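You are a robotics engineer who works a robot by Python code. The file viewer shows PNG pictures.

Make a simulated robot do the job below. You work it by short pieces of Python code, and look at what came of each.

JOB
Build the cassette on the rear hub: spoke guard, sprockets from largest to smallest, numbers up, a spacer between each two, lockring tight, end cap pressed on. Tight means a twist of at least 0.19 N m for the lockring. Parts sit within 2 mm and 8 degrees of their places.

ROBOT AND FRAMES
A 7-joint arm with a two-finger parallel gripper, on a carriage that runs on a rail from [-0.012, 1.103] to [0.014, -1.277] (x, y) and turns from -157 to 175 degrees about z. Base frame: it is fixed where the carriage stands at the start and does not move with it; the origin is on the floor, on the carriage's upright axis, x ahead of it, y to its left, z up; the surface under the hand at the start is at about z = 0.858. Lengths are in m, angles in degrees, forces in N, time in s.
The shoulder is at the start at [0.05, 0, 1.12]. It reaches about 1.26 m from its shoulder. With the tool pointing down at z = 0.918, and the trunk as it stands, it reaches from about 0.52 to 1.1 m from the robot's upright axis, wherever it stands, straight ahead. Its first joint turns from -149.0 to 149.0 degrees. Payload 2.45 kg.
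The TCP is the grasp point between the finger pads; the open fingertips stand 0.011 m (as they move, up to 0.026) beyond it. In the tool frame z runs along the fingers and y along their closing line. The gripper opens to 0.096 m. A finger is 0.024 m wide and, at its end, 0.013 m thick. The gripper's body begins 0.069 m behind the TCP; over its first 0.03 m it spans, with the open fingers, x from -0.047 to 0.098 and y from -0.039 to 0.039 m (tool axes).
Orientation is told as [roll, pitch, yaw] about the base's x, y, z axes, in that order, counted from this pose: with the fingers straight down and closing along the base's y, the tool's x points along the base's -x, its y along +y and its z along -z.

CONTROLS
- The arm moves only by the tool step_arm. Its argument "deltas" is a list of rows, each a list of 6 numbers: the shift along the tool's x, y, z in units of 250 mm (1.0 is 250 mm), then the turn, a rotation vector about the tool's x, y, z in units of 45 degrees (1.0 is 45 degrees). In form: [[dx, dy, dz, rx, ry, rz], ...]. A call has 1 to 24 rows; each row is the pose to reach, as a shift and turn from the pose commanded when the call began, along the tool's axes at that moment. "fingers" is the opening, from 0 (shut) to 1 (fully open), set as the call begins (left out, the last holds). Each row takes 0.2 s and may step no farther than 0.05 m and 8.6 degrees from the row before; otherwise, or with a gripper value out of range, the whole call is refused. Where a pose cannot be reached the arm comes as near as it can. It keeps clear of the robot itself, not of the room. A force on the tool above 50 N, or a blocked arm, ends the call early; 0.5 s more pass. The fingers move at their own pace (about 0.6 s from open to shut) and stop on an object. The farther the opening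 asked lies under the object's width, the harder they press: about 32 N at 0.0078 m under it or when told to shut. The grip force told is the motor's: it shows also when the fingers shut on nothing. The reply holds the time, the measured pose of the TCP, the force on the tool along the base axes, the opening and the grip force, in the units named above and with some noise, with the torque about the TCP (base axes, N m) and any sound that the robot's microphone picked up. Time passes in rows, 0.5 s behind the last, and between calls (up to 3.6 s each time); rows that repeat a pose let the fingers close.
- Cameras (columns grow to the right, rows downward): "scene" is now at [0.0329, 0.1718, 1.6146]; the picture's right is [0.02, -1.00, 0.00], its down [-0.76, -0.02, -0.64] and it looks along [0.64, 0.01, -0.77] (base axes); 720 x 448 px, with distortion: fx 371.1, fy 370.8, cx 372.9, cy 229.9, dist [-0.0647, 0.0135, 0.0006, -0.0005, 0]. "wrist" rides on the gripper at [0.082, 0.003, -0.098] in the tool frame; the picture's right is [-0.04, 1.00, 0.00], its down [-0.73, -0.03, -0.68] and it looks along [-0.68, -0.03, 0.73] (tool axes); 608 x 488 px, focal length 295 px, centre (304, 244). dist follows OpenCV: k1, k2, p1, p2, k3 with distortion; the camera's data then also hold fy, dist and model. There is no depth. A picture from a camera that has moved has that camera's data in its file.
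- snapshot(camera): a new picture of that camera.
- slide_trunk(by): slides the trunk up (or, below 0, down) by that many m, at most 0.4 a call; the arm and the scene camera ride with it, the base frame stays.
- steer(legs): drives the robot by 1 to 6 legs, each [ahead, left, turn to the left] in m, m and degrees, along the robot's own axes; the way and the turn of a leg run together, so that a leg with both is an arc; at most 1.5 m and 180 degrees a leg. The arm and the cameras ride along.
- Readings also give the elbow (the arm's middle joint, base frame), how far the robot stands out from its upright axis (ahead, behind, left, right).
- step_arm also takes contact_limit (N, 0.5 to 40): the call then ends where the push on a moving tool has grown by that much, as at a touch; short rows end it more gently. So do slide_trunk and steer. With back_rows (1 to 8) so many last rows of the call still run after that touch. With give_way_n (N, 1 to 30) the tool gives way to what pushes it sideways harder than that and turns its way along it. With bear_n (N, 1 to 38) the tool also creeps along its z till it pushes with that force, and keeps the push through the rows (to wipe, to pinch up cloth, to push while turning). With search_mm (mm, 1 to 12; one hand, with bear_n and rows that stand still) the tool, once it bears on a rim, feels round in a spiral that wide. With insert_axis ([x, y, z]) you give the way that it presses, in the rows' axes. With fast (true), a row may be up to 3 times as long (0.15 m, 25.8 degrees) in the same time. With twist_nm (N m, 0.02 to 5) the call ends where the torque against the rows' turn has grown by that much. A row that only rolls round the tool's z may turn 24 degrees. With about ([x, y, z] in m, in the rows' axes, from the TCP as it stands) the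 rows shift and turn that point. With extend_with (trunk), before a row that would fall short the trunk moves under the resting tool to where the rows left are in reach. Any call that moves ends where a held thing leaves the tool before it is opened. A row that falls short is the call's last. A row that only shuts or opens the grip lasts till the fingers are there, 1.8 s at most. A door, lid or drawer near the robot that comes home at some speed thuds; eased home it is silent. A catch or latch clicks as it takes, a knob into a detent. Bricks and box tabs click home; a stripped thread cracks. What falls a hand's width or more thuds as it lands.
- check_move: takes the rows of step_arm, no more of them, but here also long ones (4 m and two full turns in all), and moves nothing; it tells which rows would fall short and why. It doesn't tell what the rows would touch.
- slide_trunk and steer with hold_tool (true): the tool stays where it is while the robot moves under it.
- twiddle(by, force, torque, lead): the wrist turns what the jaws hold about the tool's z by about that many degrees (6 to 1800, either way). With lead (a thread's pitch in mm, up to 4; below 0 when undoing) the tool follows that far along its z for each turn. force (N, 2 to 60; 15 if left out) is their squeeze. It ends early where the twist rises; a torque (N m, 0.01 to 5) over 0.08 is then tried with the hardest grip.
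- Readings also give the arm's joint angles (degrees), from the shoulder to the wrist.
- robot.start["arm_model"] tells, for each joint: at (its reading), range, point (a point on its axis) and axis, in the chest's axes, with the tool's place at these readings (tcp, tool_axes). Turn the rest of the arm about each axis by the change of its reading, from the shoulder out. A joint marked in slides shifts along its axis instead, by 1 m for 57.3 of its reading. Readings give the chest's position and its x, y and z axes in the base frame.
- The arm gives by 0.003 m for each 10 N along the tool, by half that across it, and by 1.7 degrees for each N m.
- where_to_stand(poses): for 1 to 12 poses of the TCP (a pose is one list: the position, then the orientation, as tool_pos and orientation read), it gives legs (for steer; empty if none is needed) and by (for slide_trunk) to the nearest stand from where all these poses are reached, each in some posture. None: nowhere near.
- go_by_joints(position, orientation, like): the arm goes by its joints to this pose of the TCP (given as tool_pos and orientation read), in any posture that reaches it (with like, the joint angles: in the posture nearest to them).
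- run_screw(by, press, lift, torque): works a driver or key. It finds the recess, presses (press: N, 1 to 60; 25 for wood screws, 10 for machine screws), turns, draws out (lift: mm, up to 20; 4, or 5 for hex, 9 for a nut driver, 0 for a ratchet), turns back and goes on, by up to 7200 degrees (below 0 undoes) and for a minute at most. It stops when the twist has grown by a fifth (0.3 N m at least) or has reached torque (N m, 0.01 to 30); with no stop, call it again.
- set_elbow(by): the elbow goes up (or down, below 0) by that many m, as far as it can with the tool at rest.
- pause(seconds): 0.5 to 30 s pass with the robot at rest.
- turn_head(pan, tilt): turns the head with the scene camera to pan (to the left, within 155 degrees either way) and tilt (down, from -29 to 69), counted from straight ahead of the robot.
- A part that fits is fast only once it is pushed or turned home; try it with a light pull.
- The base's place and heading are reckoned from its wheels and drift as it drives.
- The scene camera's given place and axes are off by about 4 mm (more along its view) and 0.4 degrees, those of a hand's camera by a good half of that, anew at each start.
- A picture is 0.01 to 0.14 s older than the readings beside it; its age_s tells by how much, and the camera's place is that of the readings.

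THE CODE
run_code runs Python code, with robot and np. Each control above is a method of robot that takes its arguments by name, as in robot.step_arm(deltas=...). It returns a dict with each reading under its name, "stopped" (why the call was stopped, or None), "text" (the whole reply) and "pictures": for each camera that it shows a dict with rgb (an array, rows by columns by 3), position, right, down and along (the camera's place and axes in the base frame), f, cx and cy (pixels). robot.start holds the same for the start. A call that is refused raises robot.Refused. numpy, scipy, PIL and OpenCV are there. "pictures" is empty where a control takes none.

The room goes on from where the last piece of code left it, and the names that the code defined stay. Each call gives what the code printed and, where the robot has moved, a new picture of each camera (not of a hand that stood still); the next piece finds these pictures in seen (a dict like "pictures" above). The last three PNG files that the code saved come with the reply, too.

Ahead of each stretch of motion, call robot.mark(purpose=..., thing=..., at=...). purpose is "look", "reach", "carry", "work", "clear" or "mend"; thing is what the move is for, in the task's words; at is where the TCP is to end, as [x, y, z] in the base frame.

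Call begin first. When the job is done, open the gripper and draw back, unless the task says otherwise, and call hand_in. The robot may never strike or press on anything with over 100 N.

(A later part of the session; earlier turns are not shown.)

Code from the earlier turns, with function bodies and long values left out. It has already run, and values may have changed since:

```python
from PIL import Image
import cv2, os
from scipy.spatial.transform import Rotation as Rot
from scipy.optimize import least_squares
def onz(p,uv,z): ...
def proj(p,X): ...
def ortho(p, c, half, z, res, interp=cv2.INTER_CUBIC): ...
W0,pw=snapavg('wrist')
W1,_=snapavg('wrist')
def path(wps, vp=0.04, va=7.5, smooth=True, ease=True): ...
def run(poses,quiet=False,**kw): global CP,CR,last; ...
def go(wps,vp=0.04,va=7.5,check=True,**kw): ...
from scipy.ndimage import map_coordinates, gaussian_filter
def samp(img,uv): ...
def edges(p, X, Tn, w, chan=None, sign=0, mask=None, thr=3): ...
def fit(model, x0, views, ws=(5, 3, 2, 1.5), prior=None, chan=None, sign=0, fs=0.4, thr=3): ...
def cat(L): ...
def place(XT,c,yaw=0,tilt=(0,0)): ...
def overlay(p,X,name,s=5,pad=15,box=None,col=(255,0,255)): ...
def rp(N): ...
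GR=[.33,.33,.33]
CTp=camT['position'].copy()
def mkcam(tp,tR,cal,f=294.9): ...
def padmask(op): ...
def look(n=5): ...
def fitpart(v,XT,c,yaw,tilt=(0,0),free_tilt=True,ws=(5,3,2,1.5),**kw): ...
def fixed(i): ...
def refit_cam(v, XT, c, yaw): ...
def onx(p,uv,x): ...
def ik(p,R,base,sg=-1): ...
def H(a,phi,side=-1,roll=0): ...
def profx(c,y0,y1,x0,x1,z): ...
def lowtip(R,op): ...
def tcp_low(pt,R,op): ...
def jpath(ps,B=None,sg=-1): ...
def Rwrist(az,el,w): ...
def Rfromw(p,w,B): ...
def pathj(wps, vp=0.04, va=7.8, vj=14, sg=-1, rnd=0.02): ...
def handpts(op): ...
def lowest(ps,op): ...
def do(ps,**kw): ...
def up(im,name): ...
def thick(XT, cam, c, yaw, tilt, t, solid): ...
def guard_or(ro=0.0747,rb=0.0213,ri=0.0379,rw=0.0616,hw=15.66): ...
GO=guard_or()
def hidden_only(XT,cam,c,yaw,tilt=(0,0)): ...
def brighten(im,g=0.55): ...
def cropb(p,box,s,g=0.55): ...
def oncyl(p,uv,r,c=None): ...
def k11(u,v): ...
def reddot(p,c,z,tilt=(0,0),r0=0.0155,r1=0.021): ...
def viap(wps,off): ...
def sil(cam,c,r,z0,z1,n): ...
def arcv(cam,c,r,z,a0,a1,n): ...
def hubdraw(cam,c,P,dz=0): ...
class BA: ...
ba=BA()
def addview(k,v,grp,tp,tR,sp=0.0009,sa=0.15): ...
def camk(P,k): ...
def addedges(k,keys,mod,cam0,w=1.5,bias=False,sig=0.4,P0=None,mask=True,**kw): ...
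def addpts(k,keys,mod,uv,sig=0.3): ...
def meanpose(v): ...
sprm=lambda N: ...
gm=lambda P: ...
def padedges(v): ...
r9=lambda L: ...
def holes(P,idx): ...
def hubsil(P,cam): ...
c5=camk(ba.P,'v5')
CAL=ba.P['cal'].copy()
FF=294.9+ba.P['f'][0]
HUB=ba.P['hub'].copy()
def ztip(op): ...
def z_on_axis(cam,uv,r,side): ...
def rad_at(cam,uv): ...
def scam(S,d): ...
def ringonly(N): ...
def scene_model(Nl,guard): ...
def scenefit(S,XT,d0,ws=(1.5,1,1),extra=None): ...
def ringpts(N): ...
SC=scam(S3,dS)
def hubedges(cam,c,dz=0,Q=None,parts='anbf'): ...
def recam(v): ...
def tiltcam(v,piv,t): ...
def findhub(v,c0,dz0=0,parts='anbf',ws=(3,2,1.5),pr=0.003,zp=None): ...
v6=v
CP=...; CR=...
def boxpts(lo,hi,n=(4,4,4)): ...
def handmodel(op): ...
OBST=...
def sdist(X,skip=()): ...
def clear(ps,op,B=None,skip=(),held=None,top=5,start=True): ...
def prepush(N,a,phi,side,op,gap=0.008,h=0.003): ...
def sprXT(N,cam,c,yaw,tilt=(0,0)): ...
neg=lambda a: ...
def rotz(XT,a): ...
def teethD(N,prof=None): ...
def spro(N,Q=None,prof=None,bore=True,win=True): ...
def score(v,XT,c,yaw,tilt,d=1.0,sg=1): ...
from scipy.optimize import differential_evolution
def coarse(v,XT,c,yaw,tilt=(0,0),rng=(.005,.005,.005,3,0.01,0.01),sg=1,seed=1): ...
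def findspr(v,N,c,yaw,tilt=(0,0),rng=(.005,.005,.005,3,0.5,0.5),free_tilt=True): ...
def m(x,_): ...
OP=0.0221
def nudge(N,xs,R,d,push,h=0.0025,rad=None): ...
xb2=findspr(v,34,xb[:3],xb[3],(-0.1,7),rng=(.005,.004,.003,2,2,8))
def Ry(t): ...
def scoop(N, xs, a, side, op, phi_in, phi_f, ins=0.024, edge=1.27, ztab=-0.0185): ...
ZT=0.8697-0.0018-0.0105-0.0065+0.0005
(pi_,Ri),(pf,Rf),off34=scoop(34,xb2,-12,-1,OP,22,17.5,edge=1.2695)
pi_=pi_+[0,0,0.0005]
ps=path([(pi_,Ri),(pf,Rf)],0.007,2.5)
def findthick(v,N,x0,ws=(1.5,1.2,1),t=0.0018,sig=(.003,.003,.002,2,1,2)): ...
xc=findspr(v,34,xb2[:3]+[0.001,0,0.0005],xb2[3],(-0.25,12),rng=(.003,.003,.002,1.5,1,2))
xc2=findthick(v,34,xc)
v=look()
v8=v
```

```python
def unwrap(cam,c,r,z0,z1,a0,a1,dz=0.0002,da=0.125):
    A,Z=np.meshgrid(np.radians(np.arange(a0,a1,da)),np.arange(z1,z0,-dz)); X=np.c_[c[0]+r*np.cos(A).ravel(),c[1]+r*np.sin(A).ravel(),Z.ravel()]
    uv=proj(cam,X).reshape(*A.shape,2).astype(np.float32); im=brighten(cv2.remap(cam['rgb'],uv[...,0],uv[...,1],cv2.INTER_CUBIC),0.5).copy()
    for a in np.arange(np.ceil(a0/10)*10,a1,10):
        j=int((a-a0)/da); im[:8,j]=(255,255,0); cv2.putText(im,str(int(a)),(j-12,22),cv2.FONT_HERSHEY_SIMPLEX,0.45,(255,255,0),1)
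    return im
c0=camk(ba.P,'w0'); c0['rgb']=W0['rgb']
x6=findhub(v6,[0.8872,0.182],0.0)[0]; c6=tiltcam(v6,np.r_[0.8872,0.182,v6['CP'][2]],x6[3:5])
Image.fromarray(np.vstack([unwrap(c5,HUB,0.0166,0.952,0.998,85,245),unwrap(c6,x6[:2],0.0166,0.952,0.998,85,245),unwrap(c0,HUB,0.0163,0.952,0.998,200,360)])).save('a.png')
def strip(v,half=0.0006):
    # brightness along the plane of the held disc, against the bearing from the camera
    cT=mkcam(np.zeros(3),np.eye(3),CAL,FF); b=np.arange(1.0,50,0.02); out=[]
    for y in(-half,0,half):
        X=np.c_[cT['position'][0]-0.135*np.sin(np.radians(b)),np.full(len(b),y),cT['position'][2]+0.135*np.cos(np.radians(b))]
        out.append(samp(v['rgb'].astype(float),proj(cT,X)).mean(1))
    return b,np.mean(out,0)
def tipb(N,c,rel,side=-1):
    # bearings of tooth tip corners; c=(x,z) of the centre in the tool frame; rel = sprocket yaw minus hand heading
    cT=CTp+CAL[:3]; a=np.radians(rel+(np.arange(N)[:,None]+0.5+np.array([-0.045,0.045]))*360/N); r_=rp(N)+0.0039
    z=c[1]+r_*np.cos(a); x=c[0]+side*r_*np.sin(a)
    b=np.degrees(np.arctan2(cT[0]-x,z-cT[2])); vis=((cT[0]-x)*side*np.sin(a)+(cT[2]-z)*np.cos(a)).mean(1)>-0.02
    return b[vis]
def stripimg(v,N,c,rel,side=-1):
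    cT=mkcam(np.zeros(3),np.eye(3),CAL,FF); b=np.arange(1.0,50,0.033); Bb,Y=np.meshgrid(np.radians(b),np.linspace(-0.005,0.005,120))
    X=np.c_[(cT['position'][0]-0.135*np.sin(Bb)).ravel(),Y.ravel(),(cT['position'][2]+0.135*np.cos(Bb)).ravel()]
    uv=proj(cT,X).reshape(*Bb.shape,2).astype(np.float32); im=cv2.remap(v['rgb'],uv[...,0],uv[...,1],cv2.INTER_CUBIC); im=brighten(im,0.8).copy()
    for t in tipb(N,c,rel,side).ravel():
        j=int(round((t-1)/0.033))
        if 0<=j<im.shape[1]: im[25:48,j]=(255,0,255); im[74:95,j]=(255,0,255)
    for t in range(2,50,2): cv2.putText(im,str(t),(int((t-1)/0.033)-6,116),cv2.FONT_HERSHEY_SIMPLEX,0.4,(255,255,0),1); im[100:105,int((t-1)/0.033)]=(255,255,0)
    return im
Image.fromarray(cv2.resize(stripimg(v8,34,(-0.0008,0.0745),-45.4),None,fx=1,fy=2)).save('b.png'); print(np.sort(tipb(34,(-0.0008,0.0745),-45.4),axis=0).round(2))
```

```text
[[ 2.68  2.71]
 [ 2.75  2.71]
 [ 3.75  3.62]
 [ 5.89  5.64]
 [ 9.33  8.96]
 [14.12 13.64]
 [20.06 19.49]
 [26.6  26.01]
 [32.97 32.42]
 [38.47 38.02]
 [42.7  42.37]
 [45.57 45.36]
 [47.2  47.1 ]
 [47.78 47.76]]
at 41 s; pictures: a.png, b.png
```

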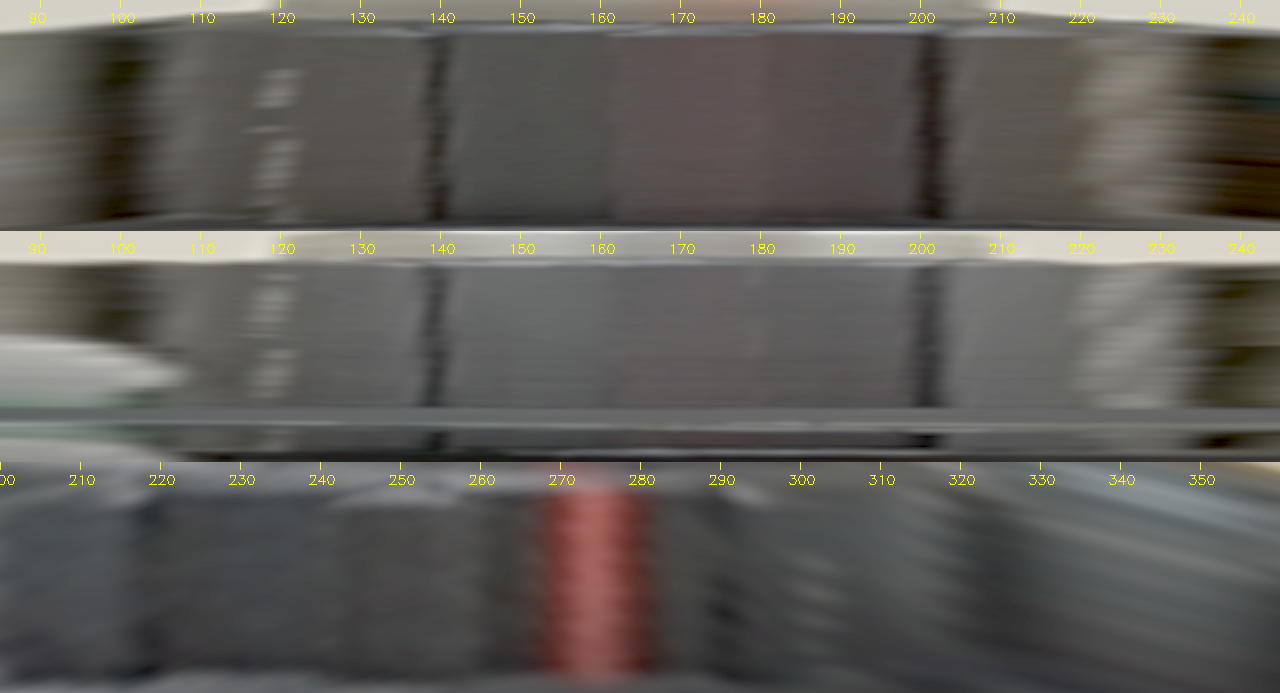

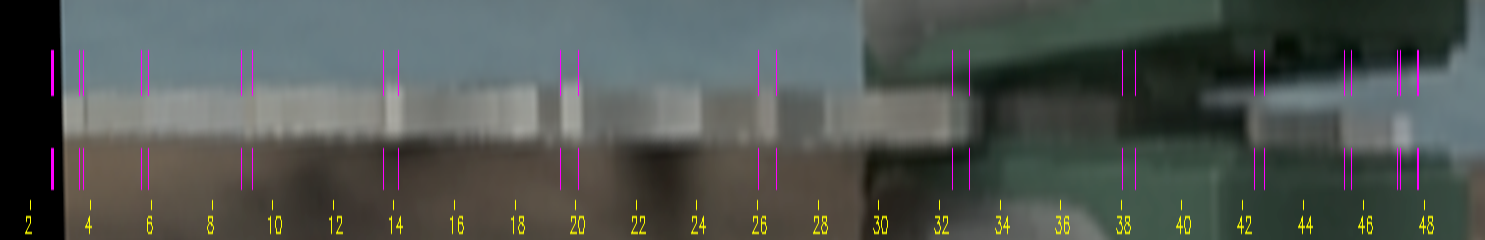

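```python
KEY=-89.45
def alltips(N,c,rel,side):
    cT=CTp+CAL[:3]; a=np.radians(rel+(np.arange(N)[:,None]+0.5+np.array([-0.045,0.045]))*360/N); r_=rp(N)+RT
    z=c[1]+r_*np.cos(a); x=c[0]+side*r_*np.sin(a)
    return np.degrees(np.arctan2(cT[0]-x,z-cT[2])),((cT[0]-x)*side*np.sin(a)+(cT[2]-z)*np.cos(a))/np.hypot(cT[0]-x,cT[2]-z)
RT=0.0038
def inhand(v,N,c,rel,side=-1,w=0.3,sig=(0.002,0.002,1.5),verbose=True):
    b,I=strip(v); g=np.abs(np.gradient(gaussian_filter(I,2.5))); x=np.r_[c,rel]; x0=x.copy()
    for w_ in(w*1.5,w,w*0.7):
        tb,face=alltips(N,x[:2],x[2],side); obs=[]
        for k in range(N):
            if face[k].mean()<-0.25: continue
            lo,hi=np.argsort(tb[k]); cand=[]
            # a tip seen from the side shows one step, at its outer corner; seen head-on it shows two
            cb=np.degrees(np.arctan2(CTp[0]+CAL[0]-x[0],x[1]-CTp[2]-CAL[2]))
            if face[k].mean()>0.8: cand=[(lo,min(w_,0.25)),(hi,min(w_,0.25))]
            else: cand=[(lo if tb[k].mean()<cb else hi,w_)]
            for j,ww in cand:
                m_=np.abs(b-tb[k,j])<ww
                if tb[k,j]<3.5 or m_.sum()<5: continue
                i=np.flatnonzero(m_); kk=i[g[i].argmax()]
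                if kk in(i[0],i[-1]) or g[kk]<0.25: continue
                obs.append((k,j,b[kk]))
        def res(x):
            tb,_=alltips(N,x[:2],x[2],side); return np.r_[[(tb[k,j]-bb)/0.05 for k,j,bb in obs],(x-x0)/np.array(sig)]
        s=least_squares(res,x,loss='soft_l1',x_scale='jac'); x=s.x
    sd=np.sqrt(np.diag(np.linalg.inv(s.jac.T@s.jac)))
    if verbose: print('in hand',x,'+-',sd,len(obs),'res deg',(s.fun[:-3]*0.05).round(2))
    return x
ih=inhand(v8,34,(-0.0008,0.0745),-45.4)
off=np.array([ih[0],0,ih[1]]); Ra=H(KEY-ih[2],0); c=CP+CR@off
discpts=lambda off,r_:np.c_[off[0]+r_*np.cos(np.linspace(0,6.28,24)),np.zeros(24),off[2]+r_*np.sin(np.linspace(0,6.28,24))]
del OBST[34]
wps=viap([(c+[-0.003,0,0.045],Ry(14)@H(-12,0)),((1.06,0.255,1.03),H(-32,3)),((0.8865,0.1820,1.028),Ra)],off)
ps=path(wps,0.03,5); print(len(ps),clear(ps[1:],0.002,held=discpts(off,0.073),start=False)); print(jpath(ps).round(1)[::4])
robot.mark(purpose='carry',thing='34-tooth sprocket',at=list(map(float,np.r_[wps[-1][0][:2],0.97])))
r=do(ps)
v=look(); ih2=inhand(v,34,ih[:2],ih[2]); xh,e,n=findhub(v,[0.8865,0.182],0.0,parts='anf'); print('hub',xh,e,n,'sprocket',CP+CR@[ih2[0],0,ih2[1]])
up(brighten(overlay(v,hubedges(tiltcam(v,np.r_[0.8865,0.182,CP[2]],xh[3:5]),xh[:2],xh[2])[0],None,4,box=(270,0,600,290))),'a.png')
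Image.fromarray(cv2.resize(stripimg(v,34,ih2[:2],ih2[2]),None,fx=1,fy=2)).save('b.png')
```

```text
in hand [ -0.0009   0.0756 -45.6846] +- [0.0001 0.0002 0.1063] 16 res deg [-0.02 -0.01  0.12  0.04 -0.1   0.04 -0.03 -0.   -0.02  0.03 -0.06  0.    0.    0.02  0.02 -0.03]
15 [(('held', 'axle'), np.float64(14.7), 10.3), (('camera', 'guard'), np.float64(21.1), 1.7), (('finger', 'hub'), np.float64(27.5), 11.3), (('held', 'hub'), np.float64(29.2), 10.3), (('finger', 'axle'), np.float64(34.7), 11.3)]
[[ -3.7  80.5   0.9 -66.3 -17.1 -23.6]
 [ -6.4  82.8   0.8 -85.5 -27.8  -2.6]
 [ -9.5  84.2   0.8 -92.3 -42.6   5.6]
 [ -9.4  82.5   0.7 -95.3 -50.5   9.1]]
{'stopped': None, 'clock': 44.3, 'tool_pos': [0.8308, 0.2342, 1.0262], 'orientation': [-89.9, 0.0, 46.2], 'wrist_force': [-0.2, 0.4, 0.0], 'moment': [0.04, 0.05, -0.02], 'opening': 0.002, 'grip_force': 28.0, 'joint angles': [-9.3, 81.6, 4.4, 6.0, -96.1, -53.4, 10.4], 'robot x, y, heading': [-0.0022, 0.2814, 0.0], 'chest position': [-0.0031, 0.2813, 1.1208]}
{"joints allow a turn about the tool's z of": [160.0, -180.0]}
  meas-cmd mm [-0.4517  0.5657 -1.8   ] deg [ 0.0692  0.0722 -0.0346]
in hand [ -0.0016   0.076  -45.3763] +- [0.0002 0.0002 0.1146] 16 res deg [-0.17  0.02 -0.    0.11 -0.01  0.01  0.05  0.   -0.06 -0.02 -0.03  0.1  -0.02  0.14 -0.15  0.01]
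hub [ 0.8856  0.1828  0.0025 -0.5884 -1.1185] 0.26286904891103446 [67] sprocket [0.8873 0.1822 1.028 ]
at 44 s; pictures: scene, wrist, a.png, b.png
```

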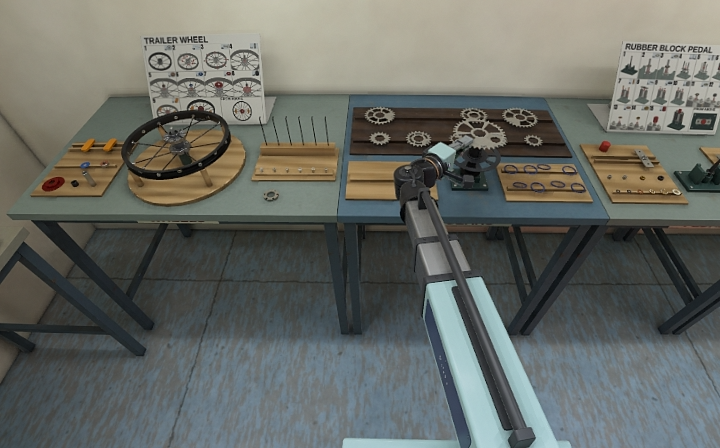

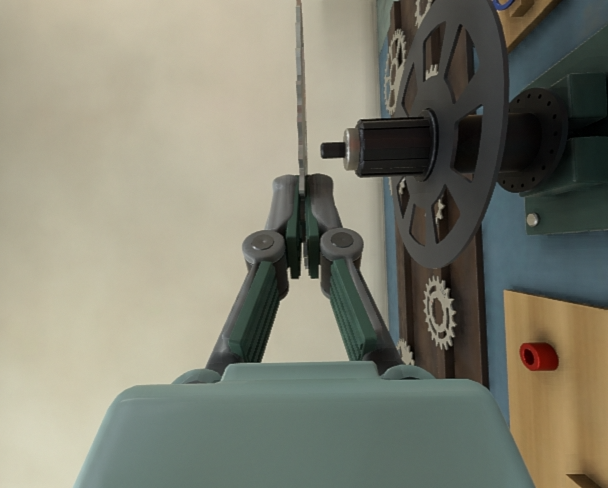

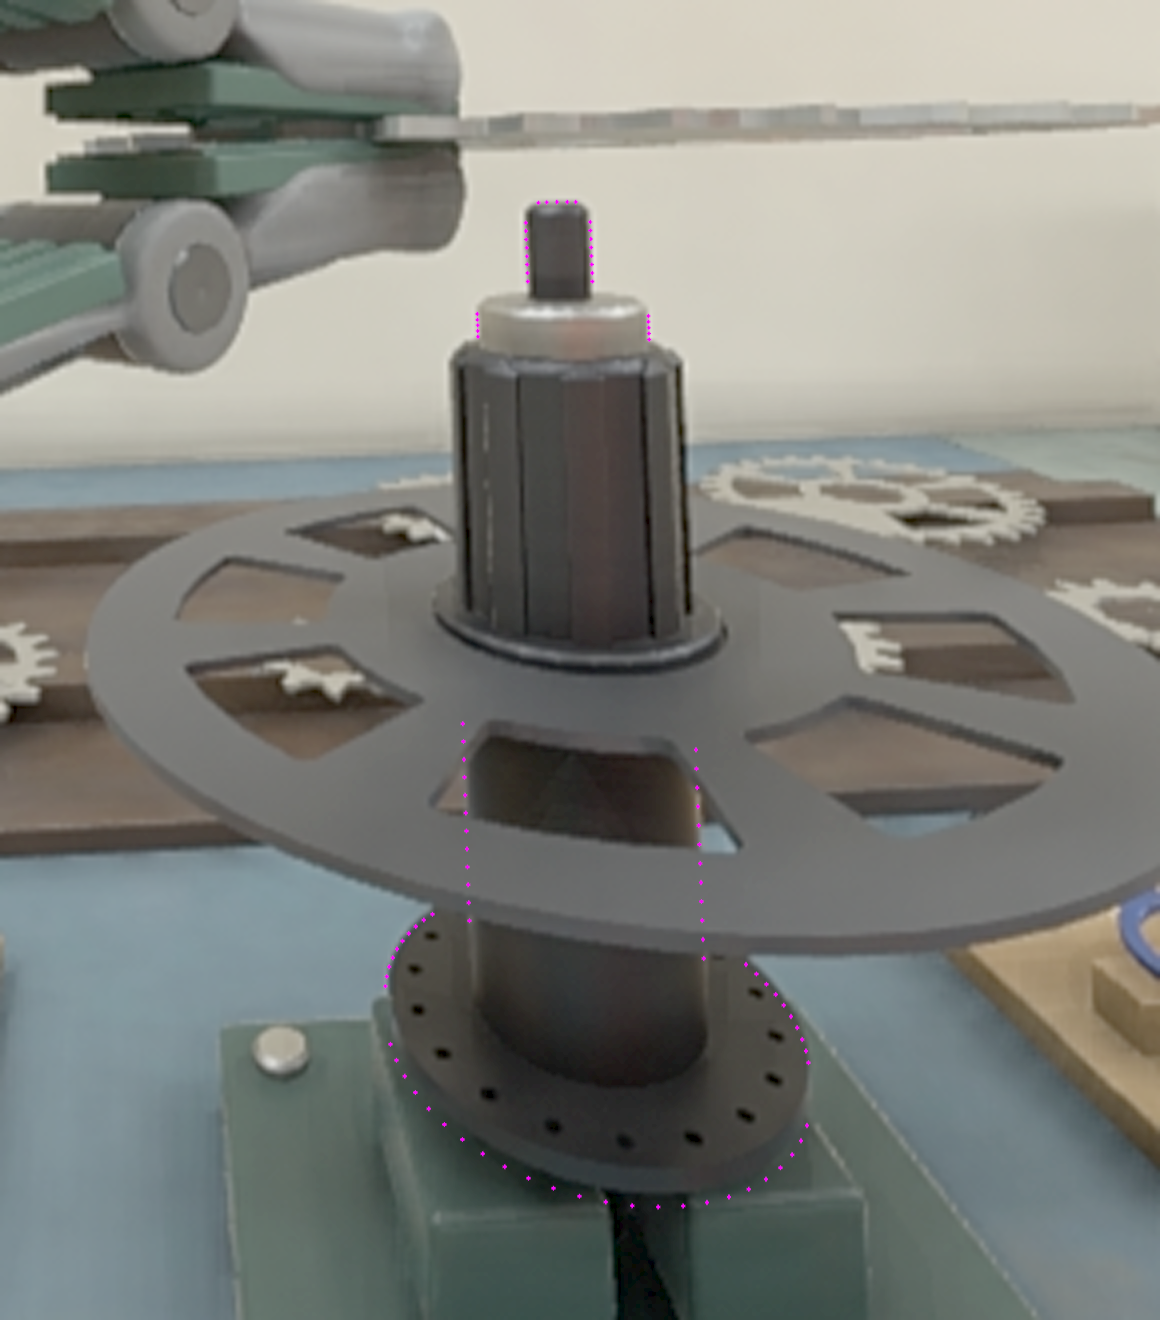

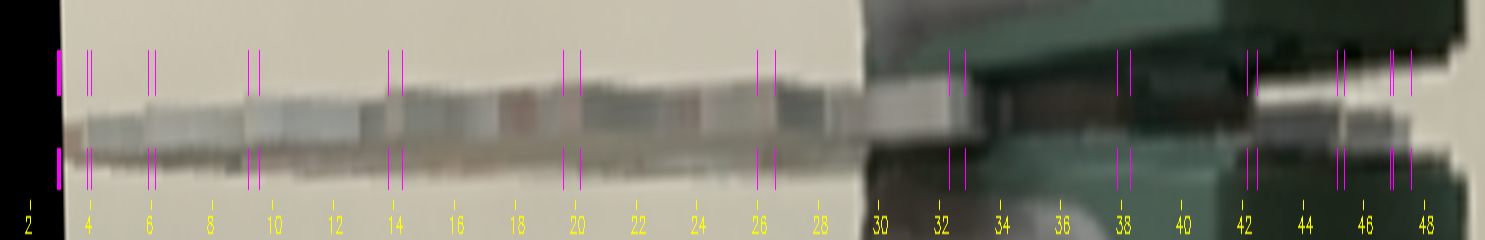

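```python
def blobs(v,X,rad=2.5,thr=1.5):
    if '_log' not in v:
        g=v['rgb'].astype(float).mean(2); v['_log']=gaussian_filter(g,2.2)-gaussian_filter(g,0.8)
    L=v['_log']; uv=np.atleast_2d(proj(v,X)); out=uv.copy(); ok=np.zeros(len(uv),bool); s=np.arange(-rad,rad+.01,0.125); U,V=np.meshgrid(s,s)
    for i,(a,b) in enumerate(uv):
        if not(4<a<603 and 4<b<483) or (v.get('mask') is not None and v['mask'][int(b),int(a)]): continue
        w=map_coordinates(L,[b+V,a+U],order=3,prefilter=False); j=np.unravel_index(w.argmax(),w.shape)
        if w.max()>thr and 0<j[0]<len(s)-1 and 0<j[1]<len(s)-1: out[i]=(a+U[j],b+V[j]); ok[i]=True
    return out,ok
def lowholes(cam,c,dz,yaw,LH,span=95):
    d=cam['position'][:2]-c; a0=np.degrees(np.arctan2(d[1],d[0])); a=LH[2]+20*np.arange(18); k=np.abs((a-a0+180)%360-180)<span
    return a[k]
def holeX(a,c,dz,yaw,LH): 
    a=np.radians(a+yaw); return np.c_[c[0]+LH[0]*np.cos(a),c[1]+LH[0]*np.sin(a),np.full(len(a),LH[1]+dz)]
rr5=lambda X,Y:(320+(Y+.5)/5-.5,60+(750-X-.5)/5-.5)
Xl=onz(c5,[rr5(*u) for u in[(175,987),(175,1037),(204,1092),(260,1146),(338,1190),(429,1214),(516,1215),(583,1190),(623,1146),(631,1091),(606,1035)]],0.8935)
print(np.degrees(np.arctan2(Xl[:,1]-HUB[1],Xl[:,0]-HUB[0])).round(1),np.linalg.norm(Xl[:,:2]-HUB,axis=1))
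LH=np.array([0.026,0.8935,10.6]); a=lowholes(c5,HUB,0,0,LH); uv,ok=blobs(c5,holeX(a,HUB,0,0,LH)); print(ok.sum())
s=least_squares(lambda x:(proj(c5,holeX(a,HUB,0,x[2],x))-uv)[ok].ravel(),[0.026,0.8935,0.]); print(s.x,np.abs(s.fun).max()); LH[:2]=s.x[:2]
def camx(v,piv,x):
    # camera in a frame in which the hub is upright and has its nominal yaw
    D=Rot.from_rotvec(np.radians([x[3],x[4],-x[5]])).as_matrix(); q=dict(v); q['position']=piv+D@(v['position']-piv)
    for k in('right','down','along'): q[k]=D@v[k]
    return q
def hubfit(v,c0,dz0=0,parts='anf',extra=None,zp=None,search=0.004,show=True,low=True):
    # x: hub x,y,dz in the commanded frame at the height zp, tilt(2), yaw of the hub
    v.pop('_lin',None); zp=v['CP'][2] if zp is None else zp; x0=np.r_[c0,dz0,0,0,0]
    def geo(x):
        c=camx(v,np.r_[x[:2],zp],x); XT=hubedges(c,x[:2],x[2],None,parts)
        if extra is not None: XT=cat([XT,(extra[0]+np.r_[x[:2],x[2]],extra[1])])
        return c,XT
    g=gaussian_filter(v['rgb'].astype(float),(0.8,0.8,0)); mk=v['mask']
    def sc(y):
        c,(X,T)=geo(np.r_[y,0,0,0]); uv=proj(c,X); t=proj(c,X+T*1e-4)-uv; t/=np.linalg.norm(t,axis=1,keepdims=True)+1e-12; n=np.c_[t[:,1],-t[:,0]]
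        ok=(uv[:,0]>2)&(uv[:,0]<605)&(uv[:,1]>2)&(uv[:,1]<485); ok&=~mk[np.clip(uv[:,1].astype(int),0,487),np.clip(uv[:,0].astype(int),0,607)]
        return -np.sum(np.tanh(np.linalg.norm(samp(g,uv+n)-samp(g,uv-n),axis=1)/20)*ok)
    x=x0.copy()
    if search: x[:3]=differential_evolution(sc,[(a-search,a+search) for a in x0[:3]],popsize=10,maxiter=30,tol=1e-3,seed=1,polish=False).x
    for w in(2.5,2,1.5,1.2):
        c,(X,T)=geo(x); c['_lin']=gaussian_filter(v['rgb'].astype(float),(0.5,0.5,0)); e,n,ok=edges(c,X,T,w,mask=mk,thr=2)
        a=lowholes(c,x[:2],0,0,LH); c['_log']=v.setdefault('_log',gaussian_filter(v['rgb'].astype(float).mean(2),2.2)-gaussian_filter(v['rgb'].astype(float).mean(2),0.8))
        uv,okh=blobs(c,holeX(a,x[:2],x[2],0,LH),w); okh&=low
        def res(x):
            c,(X,T)=geo(x)
            return np.r_[((proj(c,X)-e)*n).sum(1)[ok],((proj(c,holeX(a,x[:2],x[2],0,LH))-uv)[okh]*1.5).ravel(),(x-x0)/np.array([.003]*3+[.3,.3,.4])*0.3]
        s=least_squares(res,x,loss='cauchy',f_scale=0.4,x_scale='jac'); x=s.x
    c,XT=geo(x); v['_hub']=(c,np.vstack([XT[0],holeX(a,x[:2],x[2],0,LH)]))
    if show: print('hub',x,'res',round(np.median(np.abs(s.fun)),2),ok.sum(),okh.sum())
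    return x
xh=hubfit(v,[0.8865,0.182],0.001)
c=v['_hub'][0]; xg_,e,n=fitpart(c,hidden_only(GO,c,np.r_[xh[:2],0.9515],-18.6),np.r_[xh[:2],0.9515+xh[2]],-18.6,ws=(3,2,1.5,1)); print('guard',xg_-np.r_[xh[:3],0,0,0],e,n)
up(brighten(overlay(c,np.vstack([v['_hub'][1],place(GO,xg_[:3],xg_[3],xg_[4:])[0]]),None,4,box=(270,0,600,290))),'a.png')
```

```text
[  70.8   90.6  110.5  130.7  150.8  171.  -169.1 -149.4 -129.2 -108.9  -89.2] [0.0258 0.026  0.0258 0.0258 0.0259 0.0258 0.026  0.0259 0.026  0.0262 0.026 ]
10
[0.026  0.8935 0.07  ] 0.20047856142073783
hub [ 0.8877  0.1822  0.0024  0.1543 -0.0575 -0.1327] res 0.09 72 10
guard [  0.      -0.0003   0.9516 -18.634    0.0457  -0.0303] 0.14461108373844805 [183]
at 44 s; pictures: a.png
```

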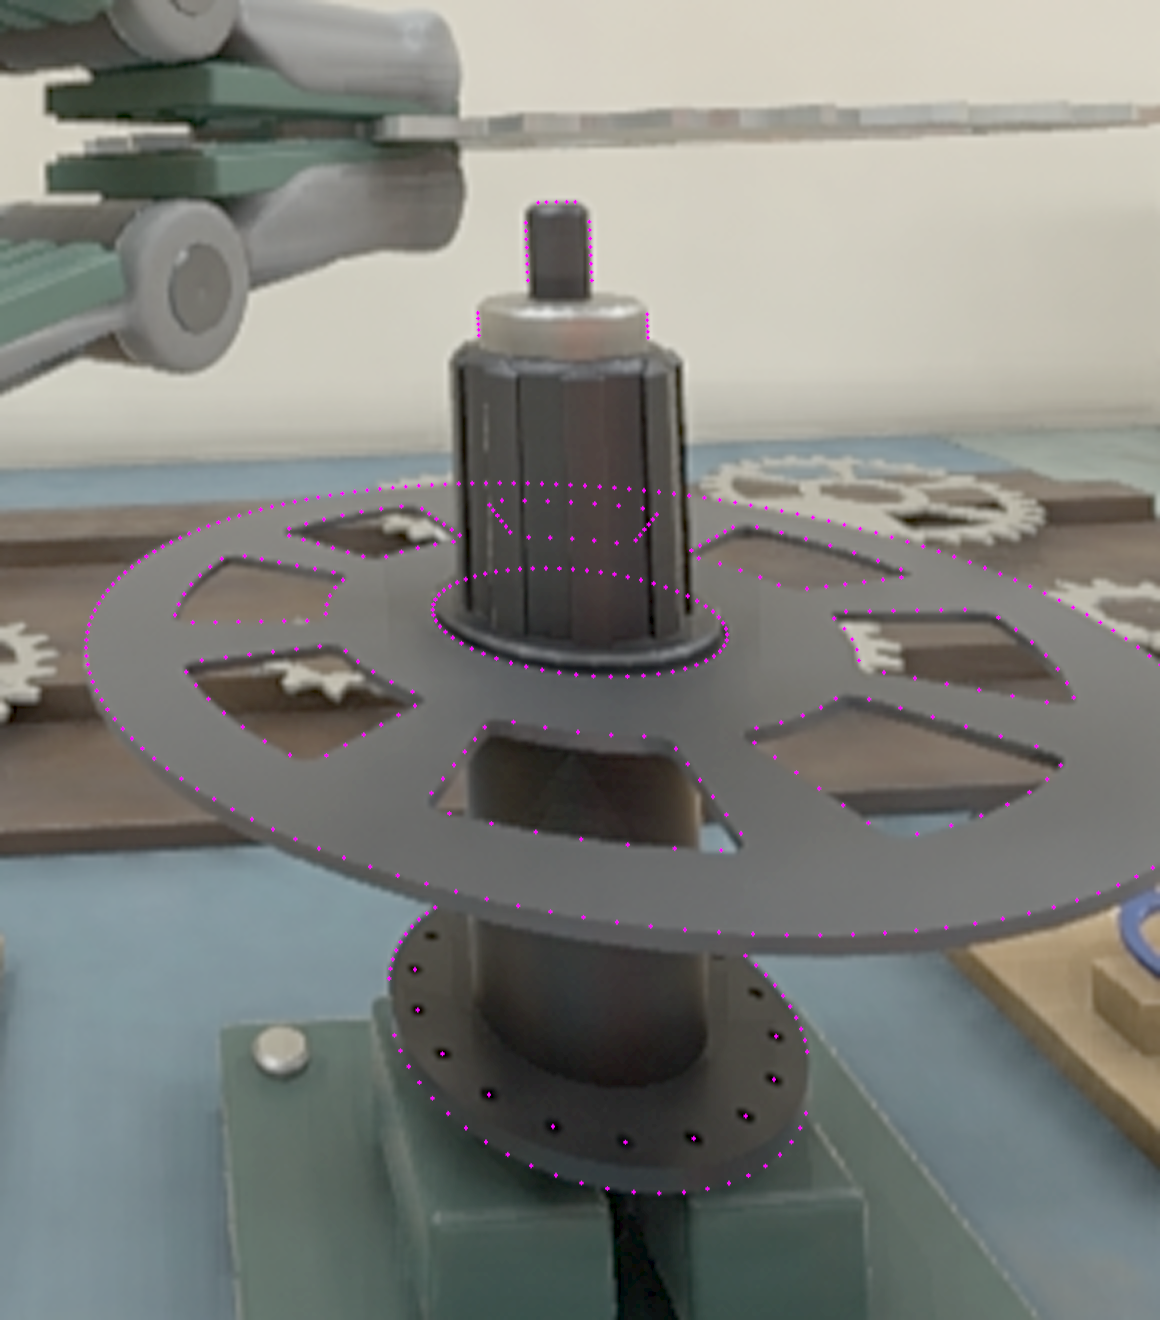

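```python
GSEAT=np.array([0,-0.0003,0.9516,-18.63])
ihm=(ih+ih2)/2; off=np.array([ihm[0],0,ihm[1]]); Ra=H(KEY+xh[5]-ihm[2],0)
p1=np.r_[xh[:2],0.992+xh[2]+0.004]-Ra@off
r=go([(p1,Ra)],vp=0.01,contact_limit=3)
v=look(); ih3=inhand(v,34,ihm[:2],ihm[2]); xh=hubfit(v,xh[:2],xh[2]-0.001,search=0.002); print('sprocket',CP+CR@[ih3[0],0,ih3[1]],CP+CR@off)
up(brighten(overlay(*v['_hub'],None,4,box=(250,0,560,290))),'a.png')
```

```text
{'stopped': None, 'clock': 46.0, 'tool_pos': [0.8332, 0.2337, 0.9979], 'orientation': [-89.9, 0.0, 46.1], 'wrist_force': [0.4, -0.4, -0.8], 'moment': [0.04, 0.07, -0.01], 'opening': 0.002, 'grip_force': 27.7, 'joint angles': [-9.3, 79.2, 4.7, 6.2, -97.9, -53.8, 13.4], 'robot x, y, heading': [-0.0022, 0.2814, 0.0], 'chest position': [-0.0031, 0.2813, 1.1208]}
{"joints allow a turn about the tool's z of": [160.0, -180.0]}
  meas-cmd mm [ 0.841  -0.3452 -0.5146] deg [0.0694 0.072  0.1523]
in hand [ -0.0013   0.076  -45.534 ] +- [0.0002 0.0002 0.1306] 16 res deg [-0.04 -0.02  0.11  0.01 -0.    0.06  0.02 -0.04 -0.04 -0.01  0.05 -0.03 -0.04  0.11  0.04 -0.05]
hub [ 0.8871  0.1819  0.0005  0.1464  0.06   -0.2307] res 0.09 68 10
sprocket [0.8879 0.1822 0.9984] [0.8877 0.1822 0.9984]
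at 46 s; pictures: scene, wrist, a.png
```

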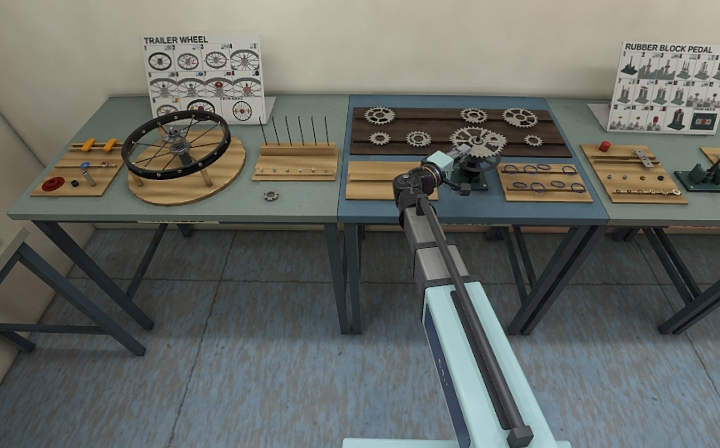

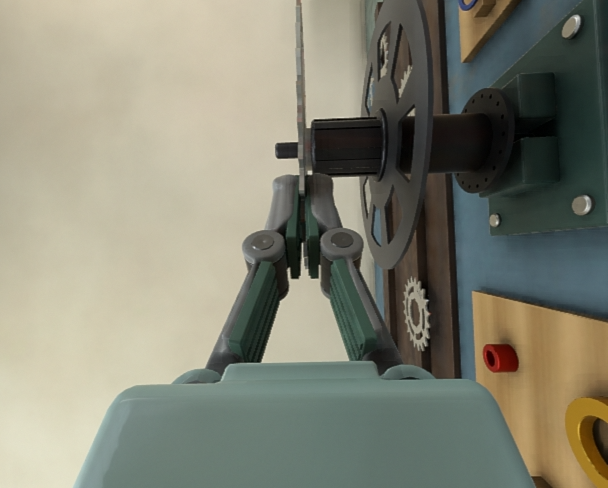

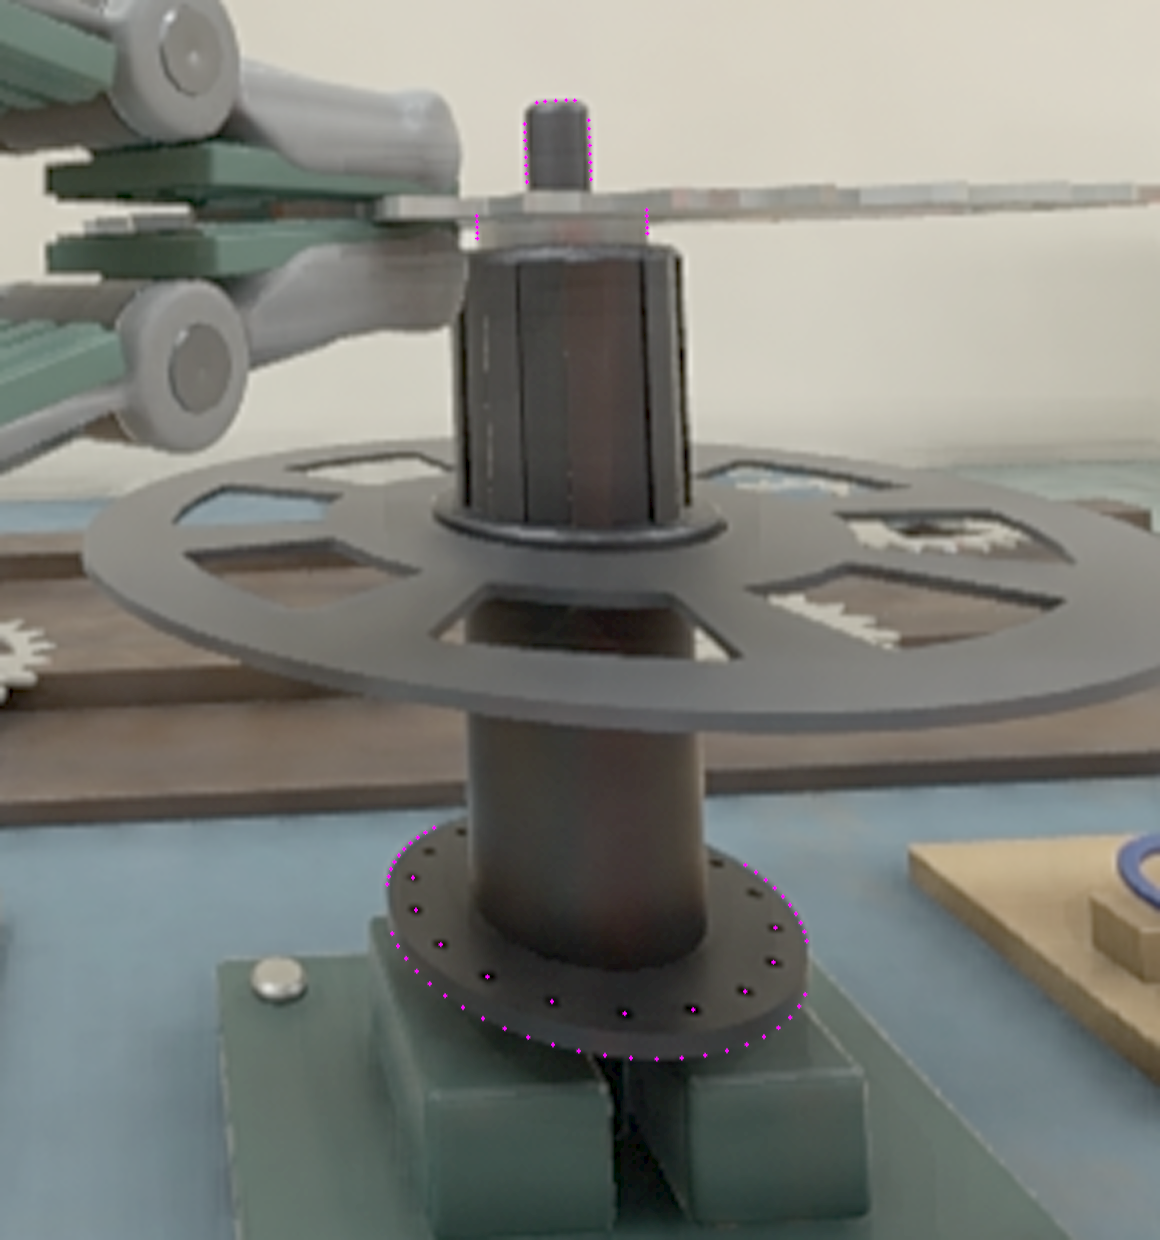

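```python
p1=CP+[-0.0006,-0.0003,-0.002]; p2=p1.copy(); p2[2]=0.971
ps=path([(p1,CR),(np.r_[p1[:2],0.988],CR)],0.002,ease=False)+[(np.r_[p1[:2],z_],CR) for z_ in(0.984,0.980,0.976,0.973,0.971)]
Rk=CR.copy(); r=run(ps,contact_limit=3)
if r['stopped']: CR=Rk; CP=np.r_[p2[:2],r['tool_pos'][2]]
v=look(); ih4=inhand(v,34,ihm[:2],ihm[2]); xh=hubfit(v,xh[:2],xh[2],search=0.002); print('sprocket',CP+CR@[ih4[0],0,ih4[1]])
up(cropb(v,(240,0,380,290),5,0.7),'a.png')
```

```text
{'stopped': None, 'clock': 48.6, 'tool_pos': [0.8325, 0.2331, 0.9707], 'orientation': [-89.9, -0.1, 46.1], 'wrist_force': [-1.2, 0.1, -1.3], 'moment': [0.04, 0.03, 0.05], 'opening': 0.002, 'grip_force': 28.3, 'joint angles': [-9.2, 76.8, 4.8, 6.4, -99.7, -54.1, 16.3], 'robot x, y, heading': [-0.0022, 0.2814, 0.0], 'chest position': [-0.0031, 0.2813, 1.1208]}
{"joints allow a turn about the tool's z of": [150.0, -190.0]}
  meas-cmd mm [ 0.741  -0.6452 -0.3   ] deg [0.1414 0.0025 0.1524]
in hand [ -0.001    0.0757 -45.6707] +- [0.0002 0.0002 0.116 ] 13 res deg [-0.02 -0.02  0.13  0.02 -0.13  0.04 -0.02  0.    0.06 -0.04 -0.06  0.06 -0.01]
hub [ 0.8863  0.1823  0.0011  0.1343  0.0763 -0.2493] res 0.1 74 10
sprocket [0.8869 0.1818 0.971 ]
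at 49 s; pictures: scene, wrist, a.png
```

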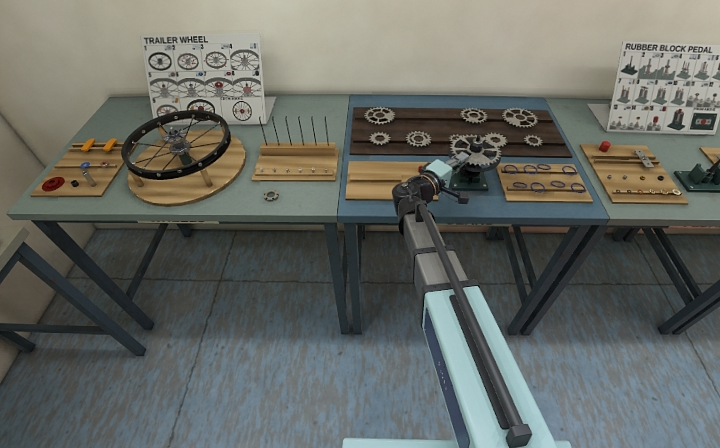

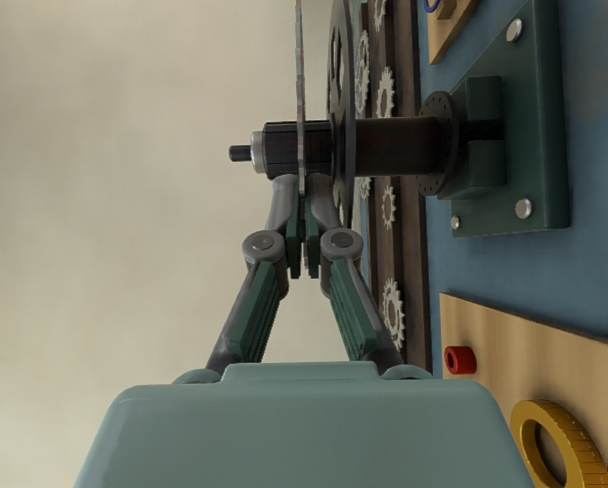

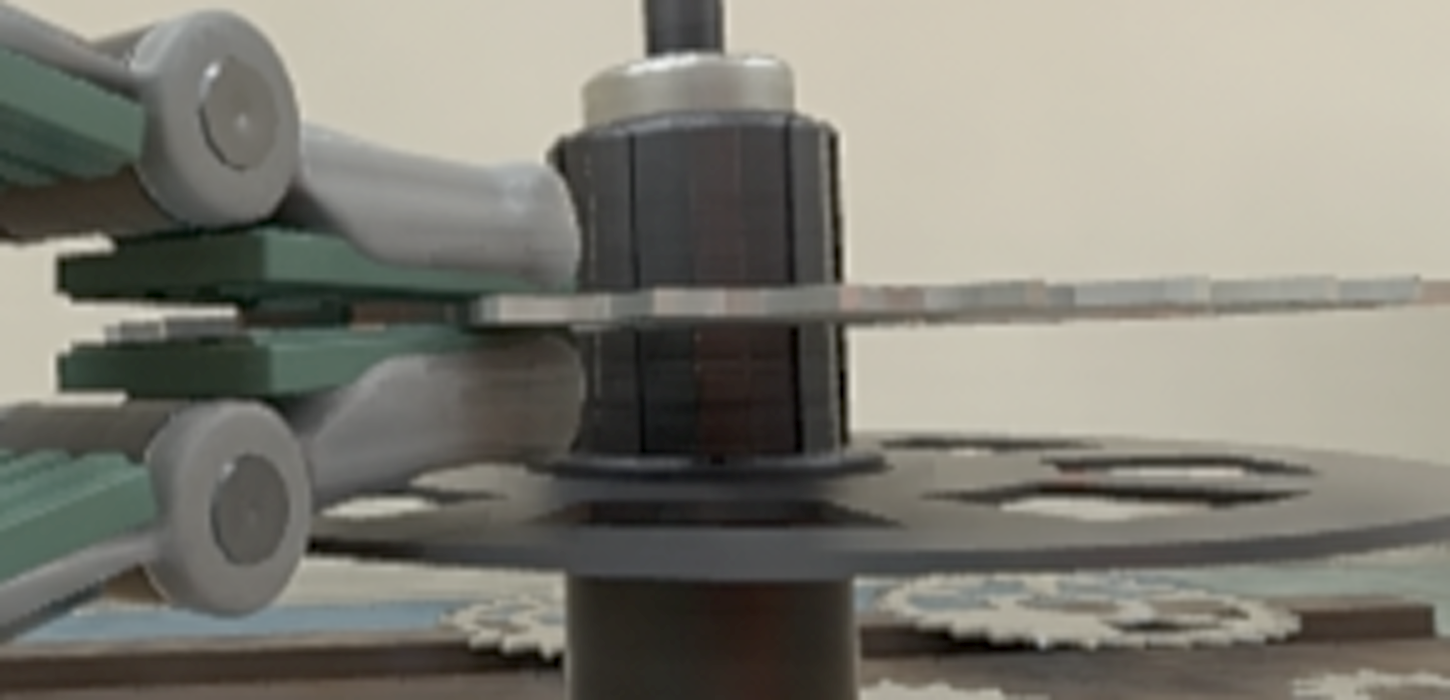

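```python
def release_side(dist=0.034,rise=0.03):
    z=CR[:,2]; p=CP.copy()
    robot.mark(purpose='clear',thing='sprocket',at=list(map(float,p-z*(dist+0.012)+[0,0,rise])))
    ps=[(p,CR),(p,CR)]+[(p-z*d,CR) for d in(0.004,0.011,0.018,0.026,dist)]+[(p-z*(dist+0.009)+[0,0,rise*0.4],CR),(p-z*(dist+0.012)+[0,0,rise],CR)]
    return run(ps,fingers=0.008/0.096)
r=release_side()
v=look(); xh=hubfit(v,xh[:2],xh[2],search=0.003); c=v['_hub'][0]; c.pop('_g',None)
xs=findspr(c,34,np.r_[xh[:2],0.9555+xh[2]],KEY,rng=(.001,.001,.003,2,2,2)); print(xs[:3]-xh[:3])
up(cropb(v,(270,0,480,290),5,0.7),'a.png')
```

```text
{'stopped': None, 'clock': 51.0, 'tool_pos': [0.8008, 0.2637, 0.9999], 'orientation': [-89.7, 0.0, 45.7], 'wrist_force': [0.2, 0.6, 0.5], 'moment': [0.01, 0.0, 0.03], 'opening': 0.0078, 'grip_force': 0.1, 'joint angles': [-12.7, 79.1, 4.0, 5.5, -96.8, -57.6, 12.9], 'robot x, y, heading': [-0.0022, 0.2814, 0.0], 'chest position': [-0.0031, 0.2813, 1.1208]}
{"joints allow a turn about the tool's z of": [160.0, -180.0]}
  meas-cmd mm [ 2.1015 -2.0296 -1.1   ] deg [ 0.2091  0.2152 -0.2477]
hub [0.8863 0.1837 0.0013 0.2852 0.1755 0.0532] res 0.11 74 10
34 [  0.8865   0.1835   0.9571 -88.6854   0.0177   0.0947] score 0.36 res 0.18 [341]
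[ 0.0003 -0.0003  0.9558]
at 51 s; pictures: scene, wrist, a.png
```

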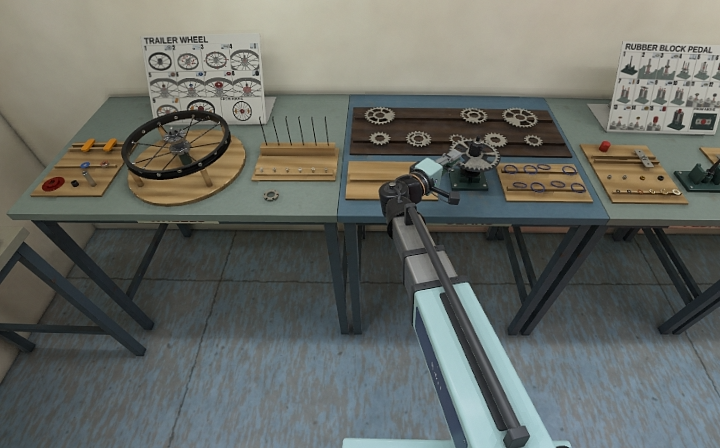

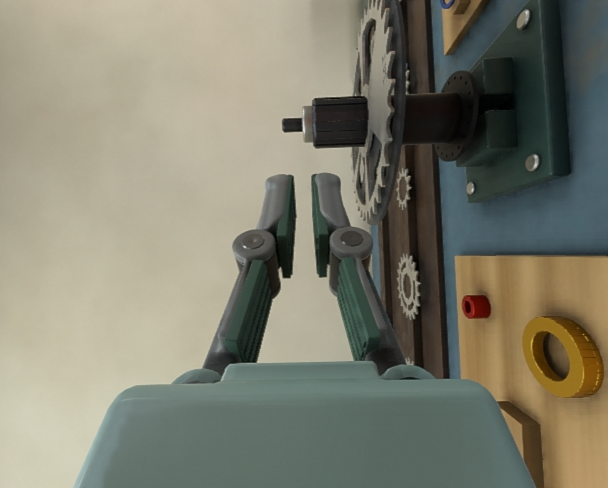

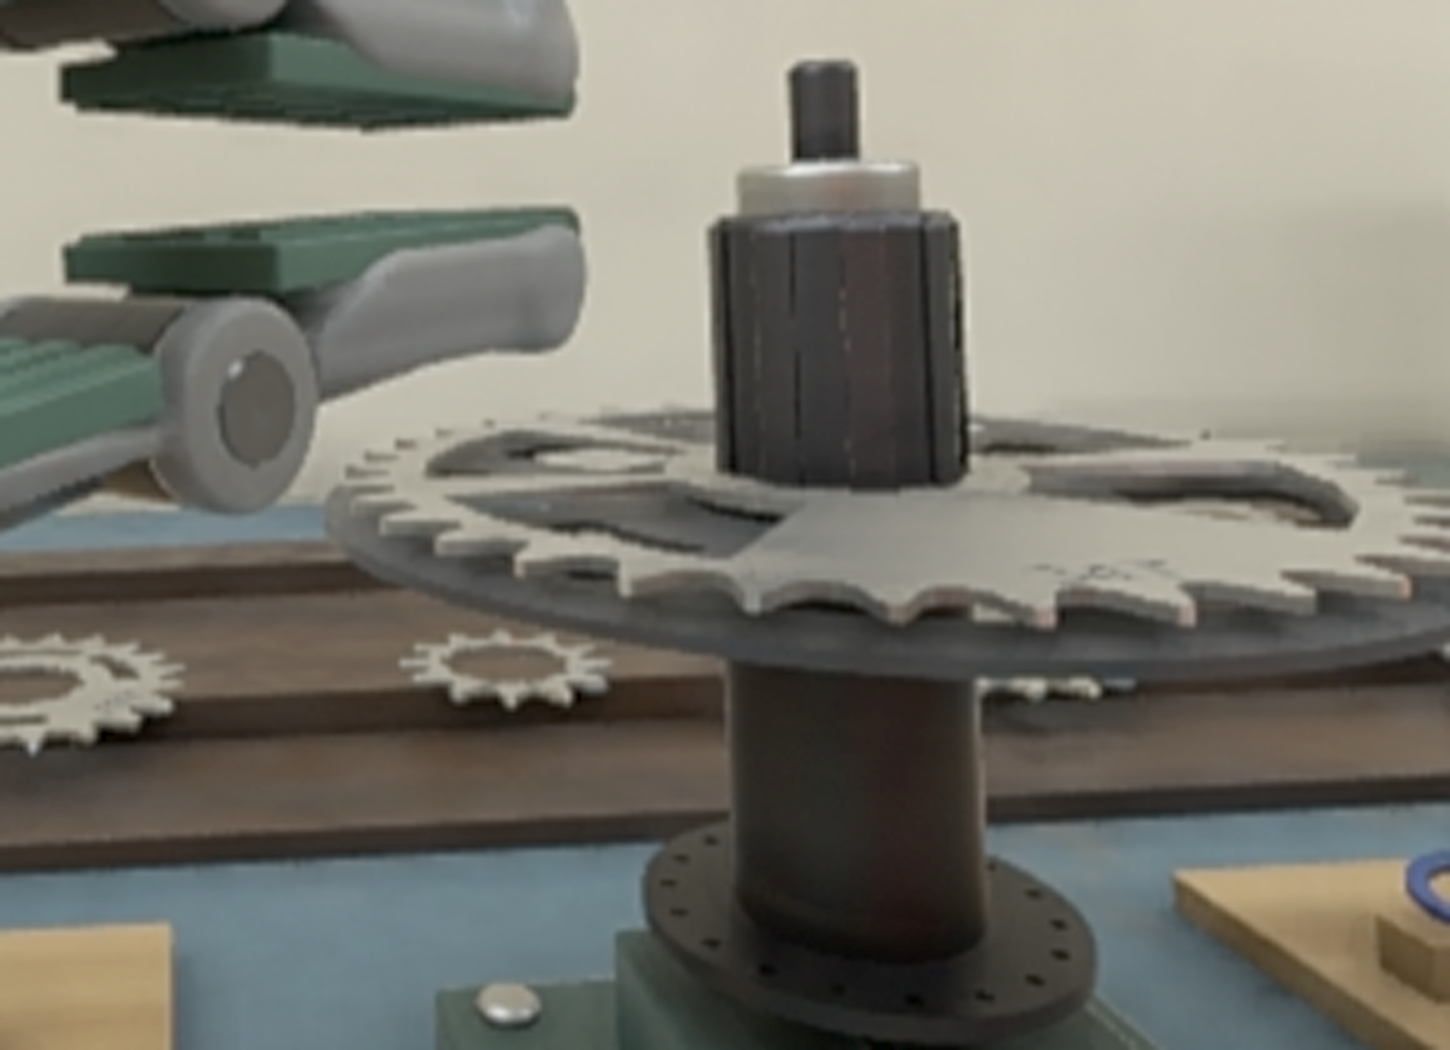

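```python
OBST['s34']=(HUB,0.073,0.954,0.956)
F0=camk(ba.P,'w0'); F0['rgb']=W0['rgb']; F1=camk(ba.P,'w1'); F1['rgb']=W1['rgb']
ims=[ortho(c,(0.885,-0.035),(0.1,0.14),0.871,0.0004) for c in(F0,F1,SC)]
Image.fromarray(np.vstack([np.hstack(ims[:2]),np.hstack([ims[2],ims[2]*0])])).save('a.png')
```

```text
at 51 s; pictures: a.png
```

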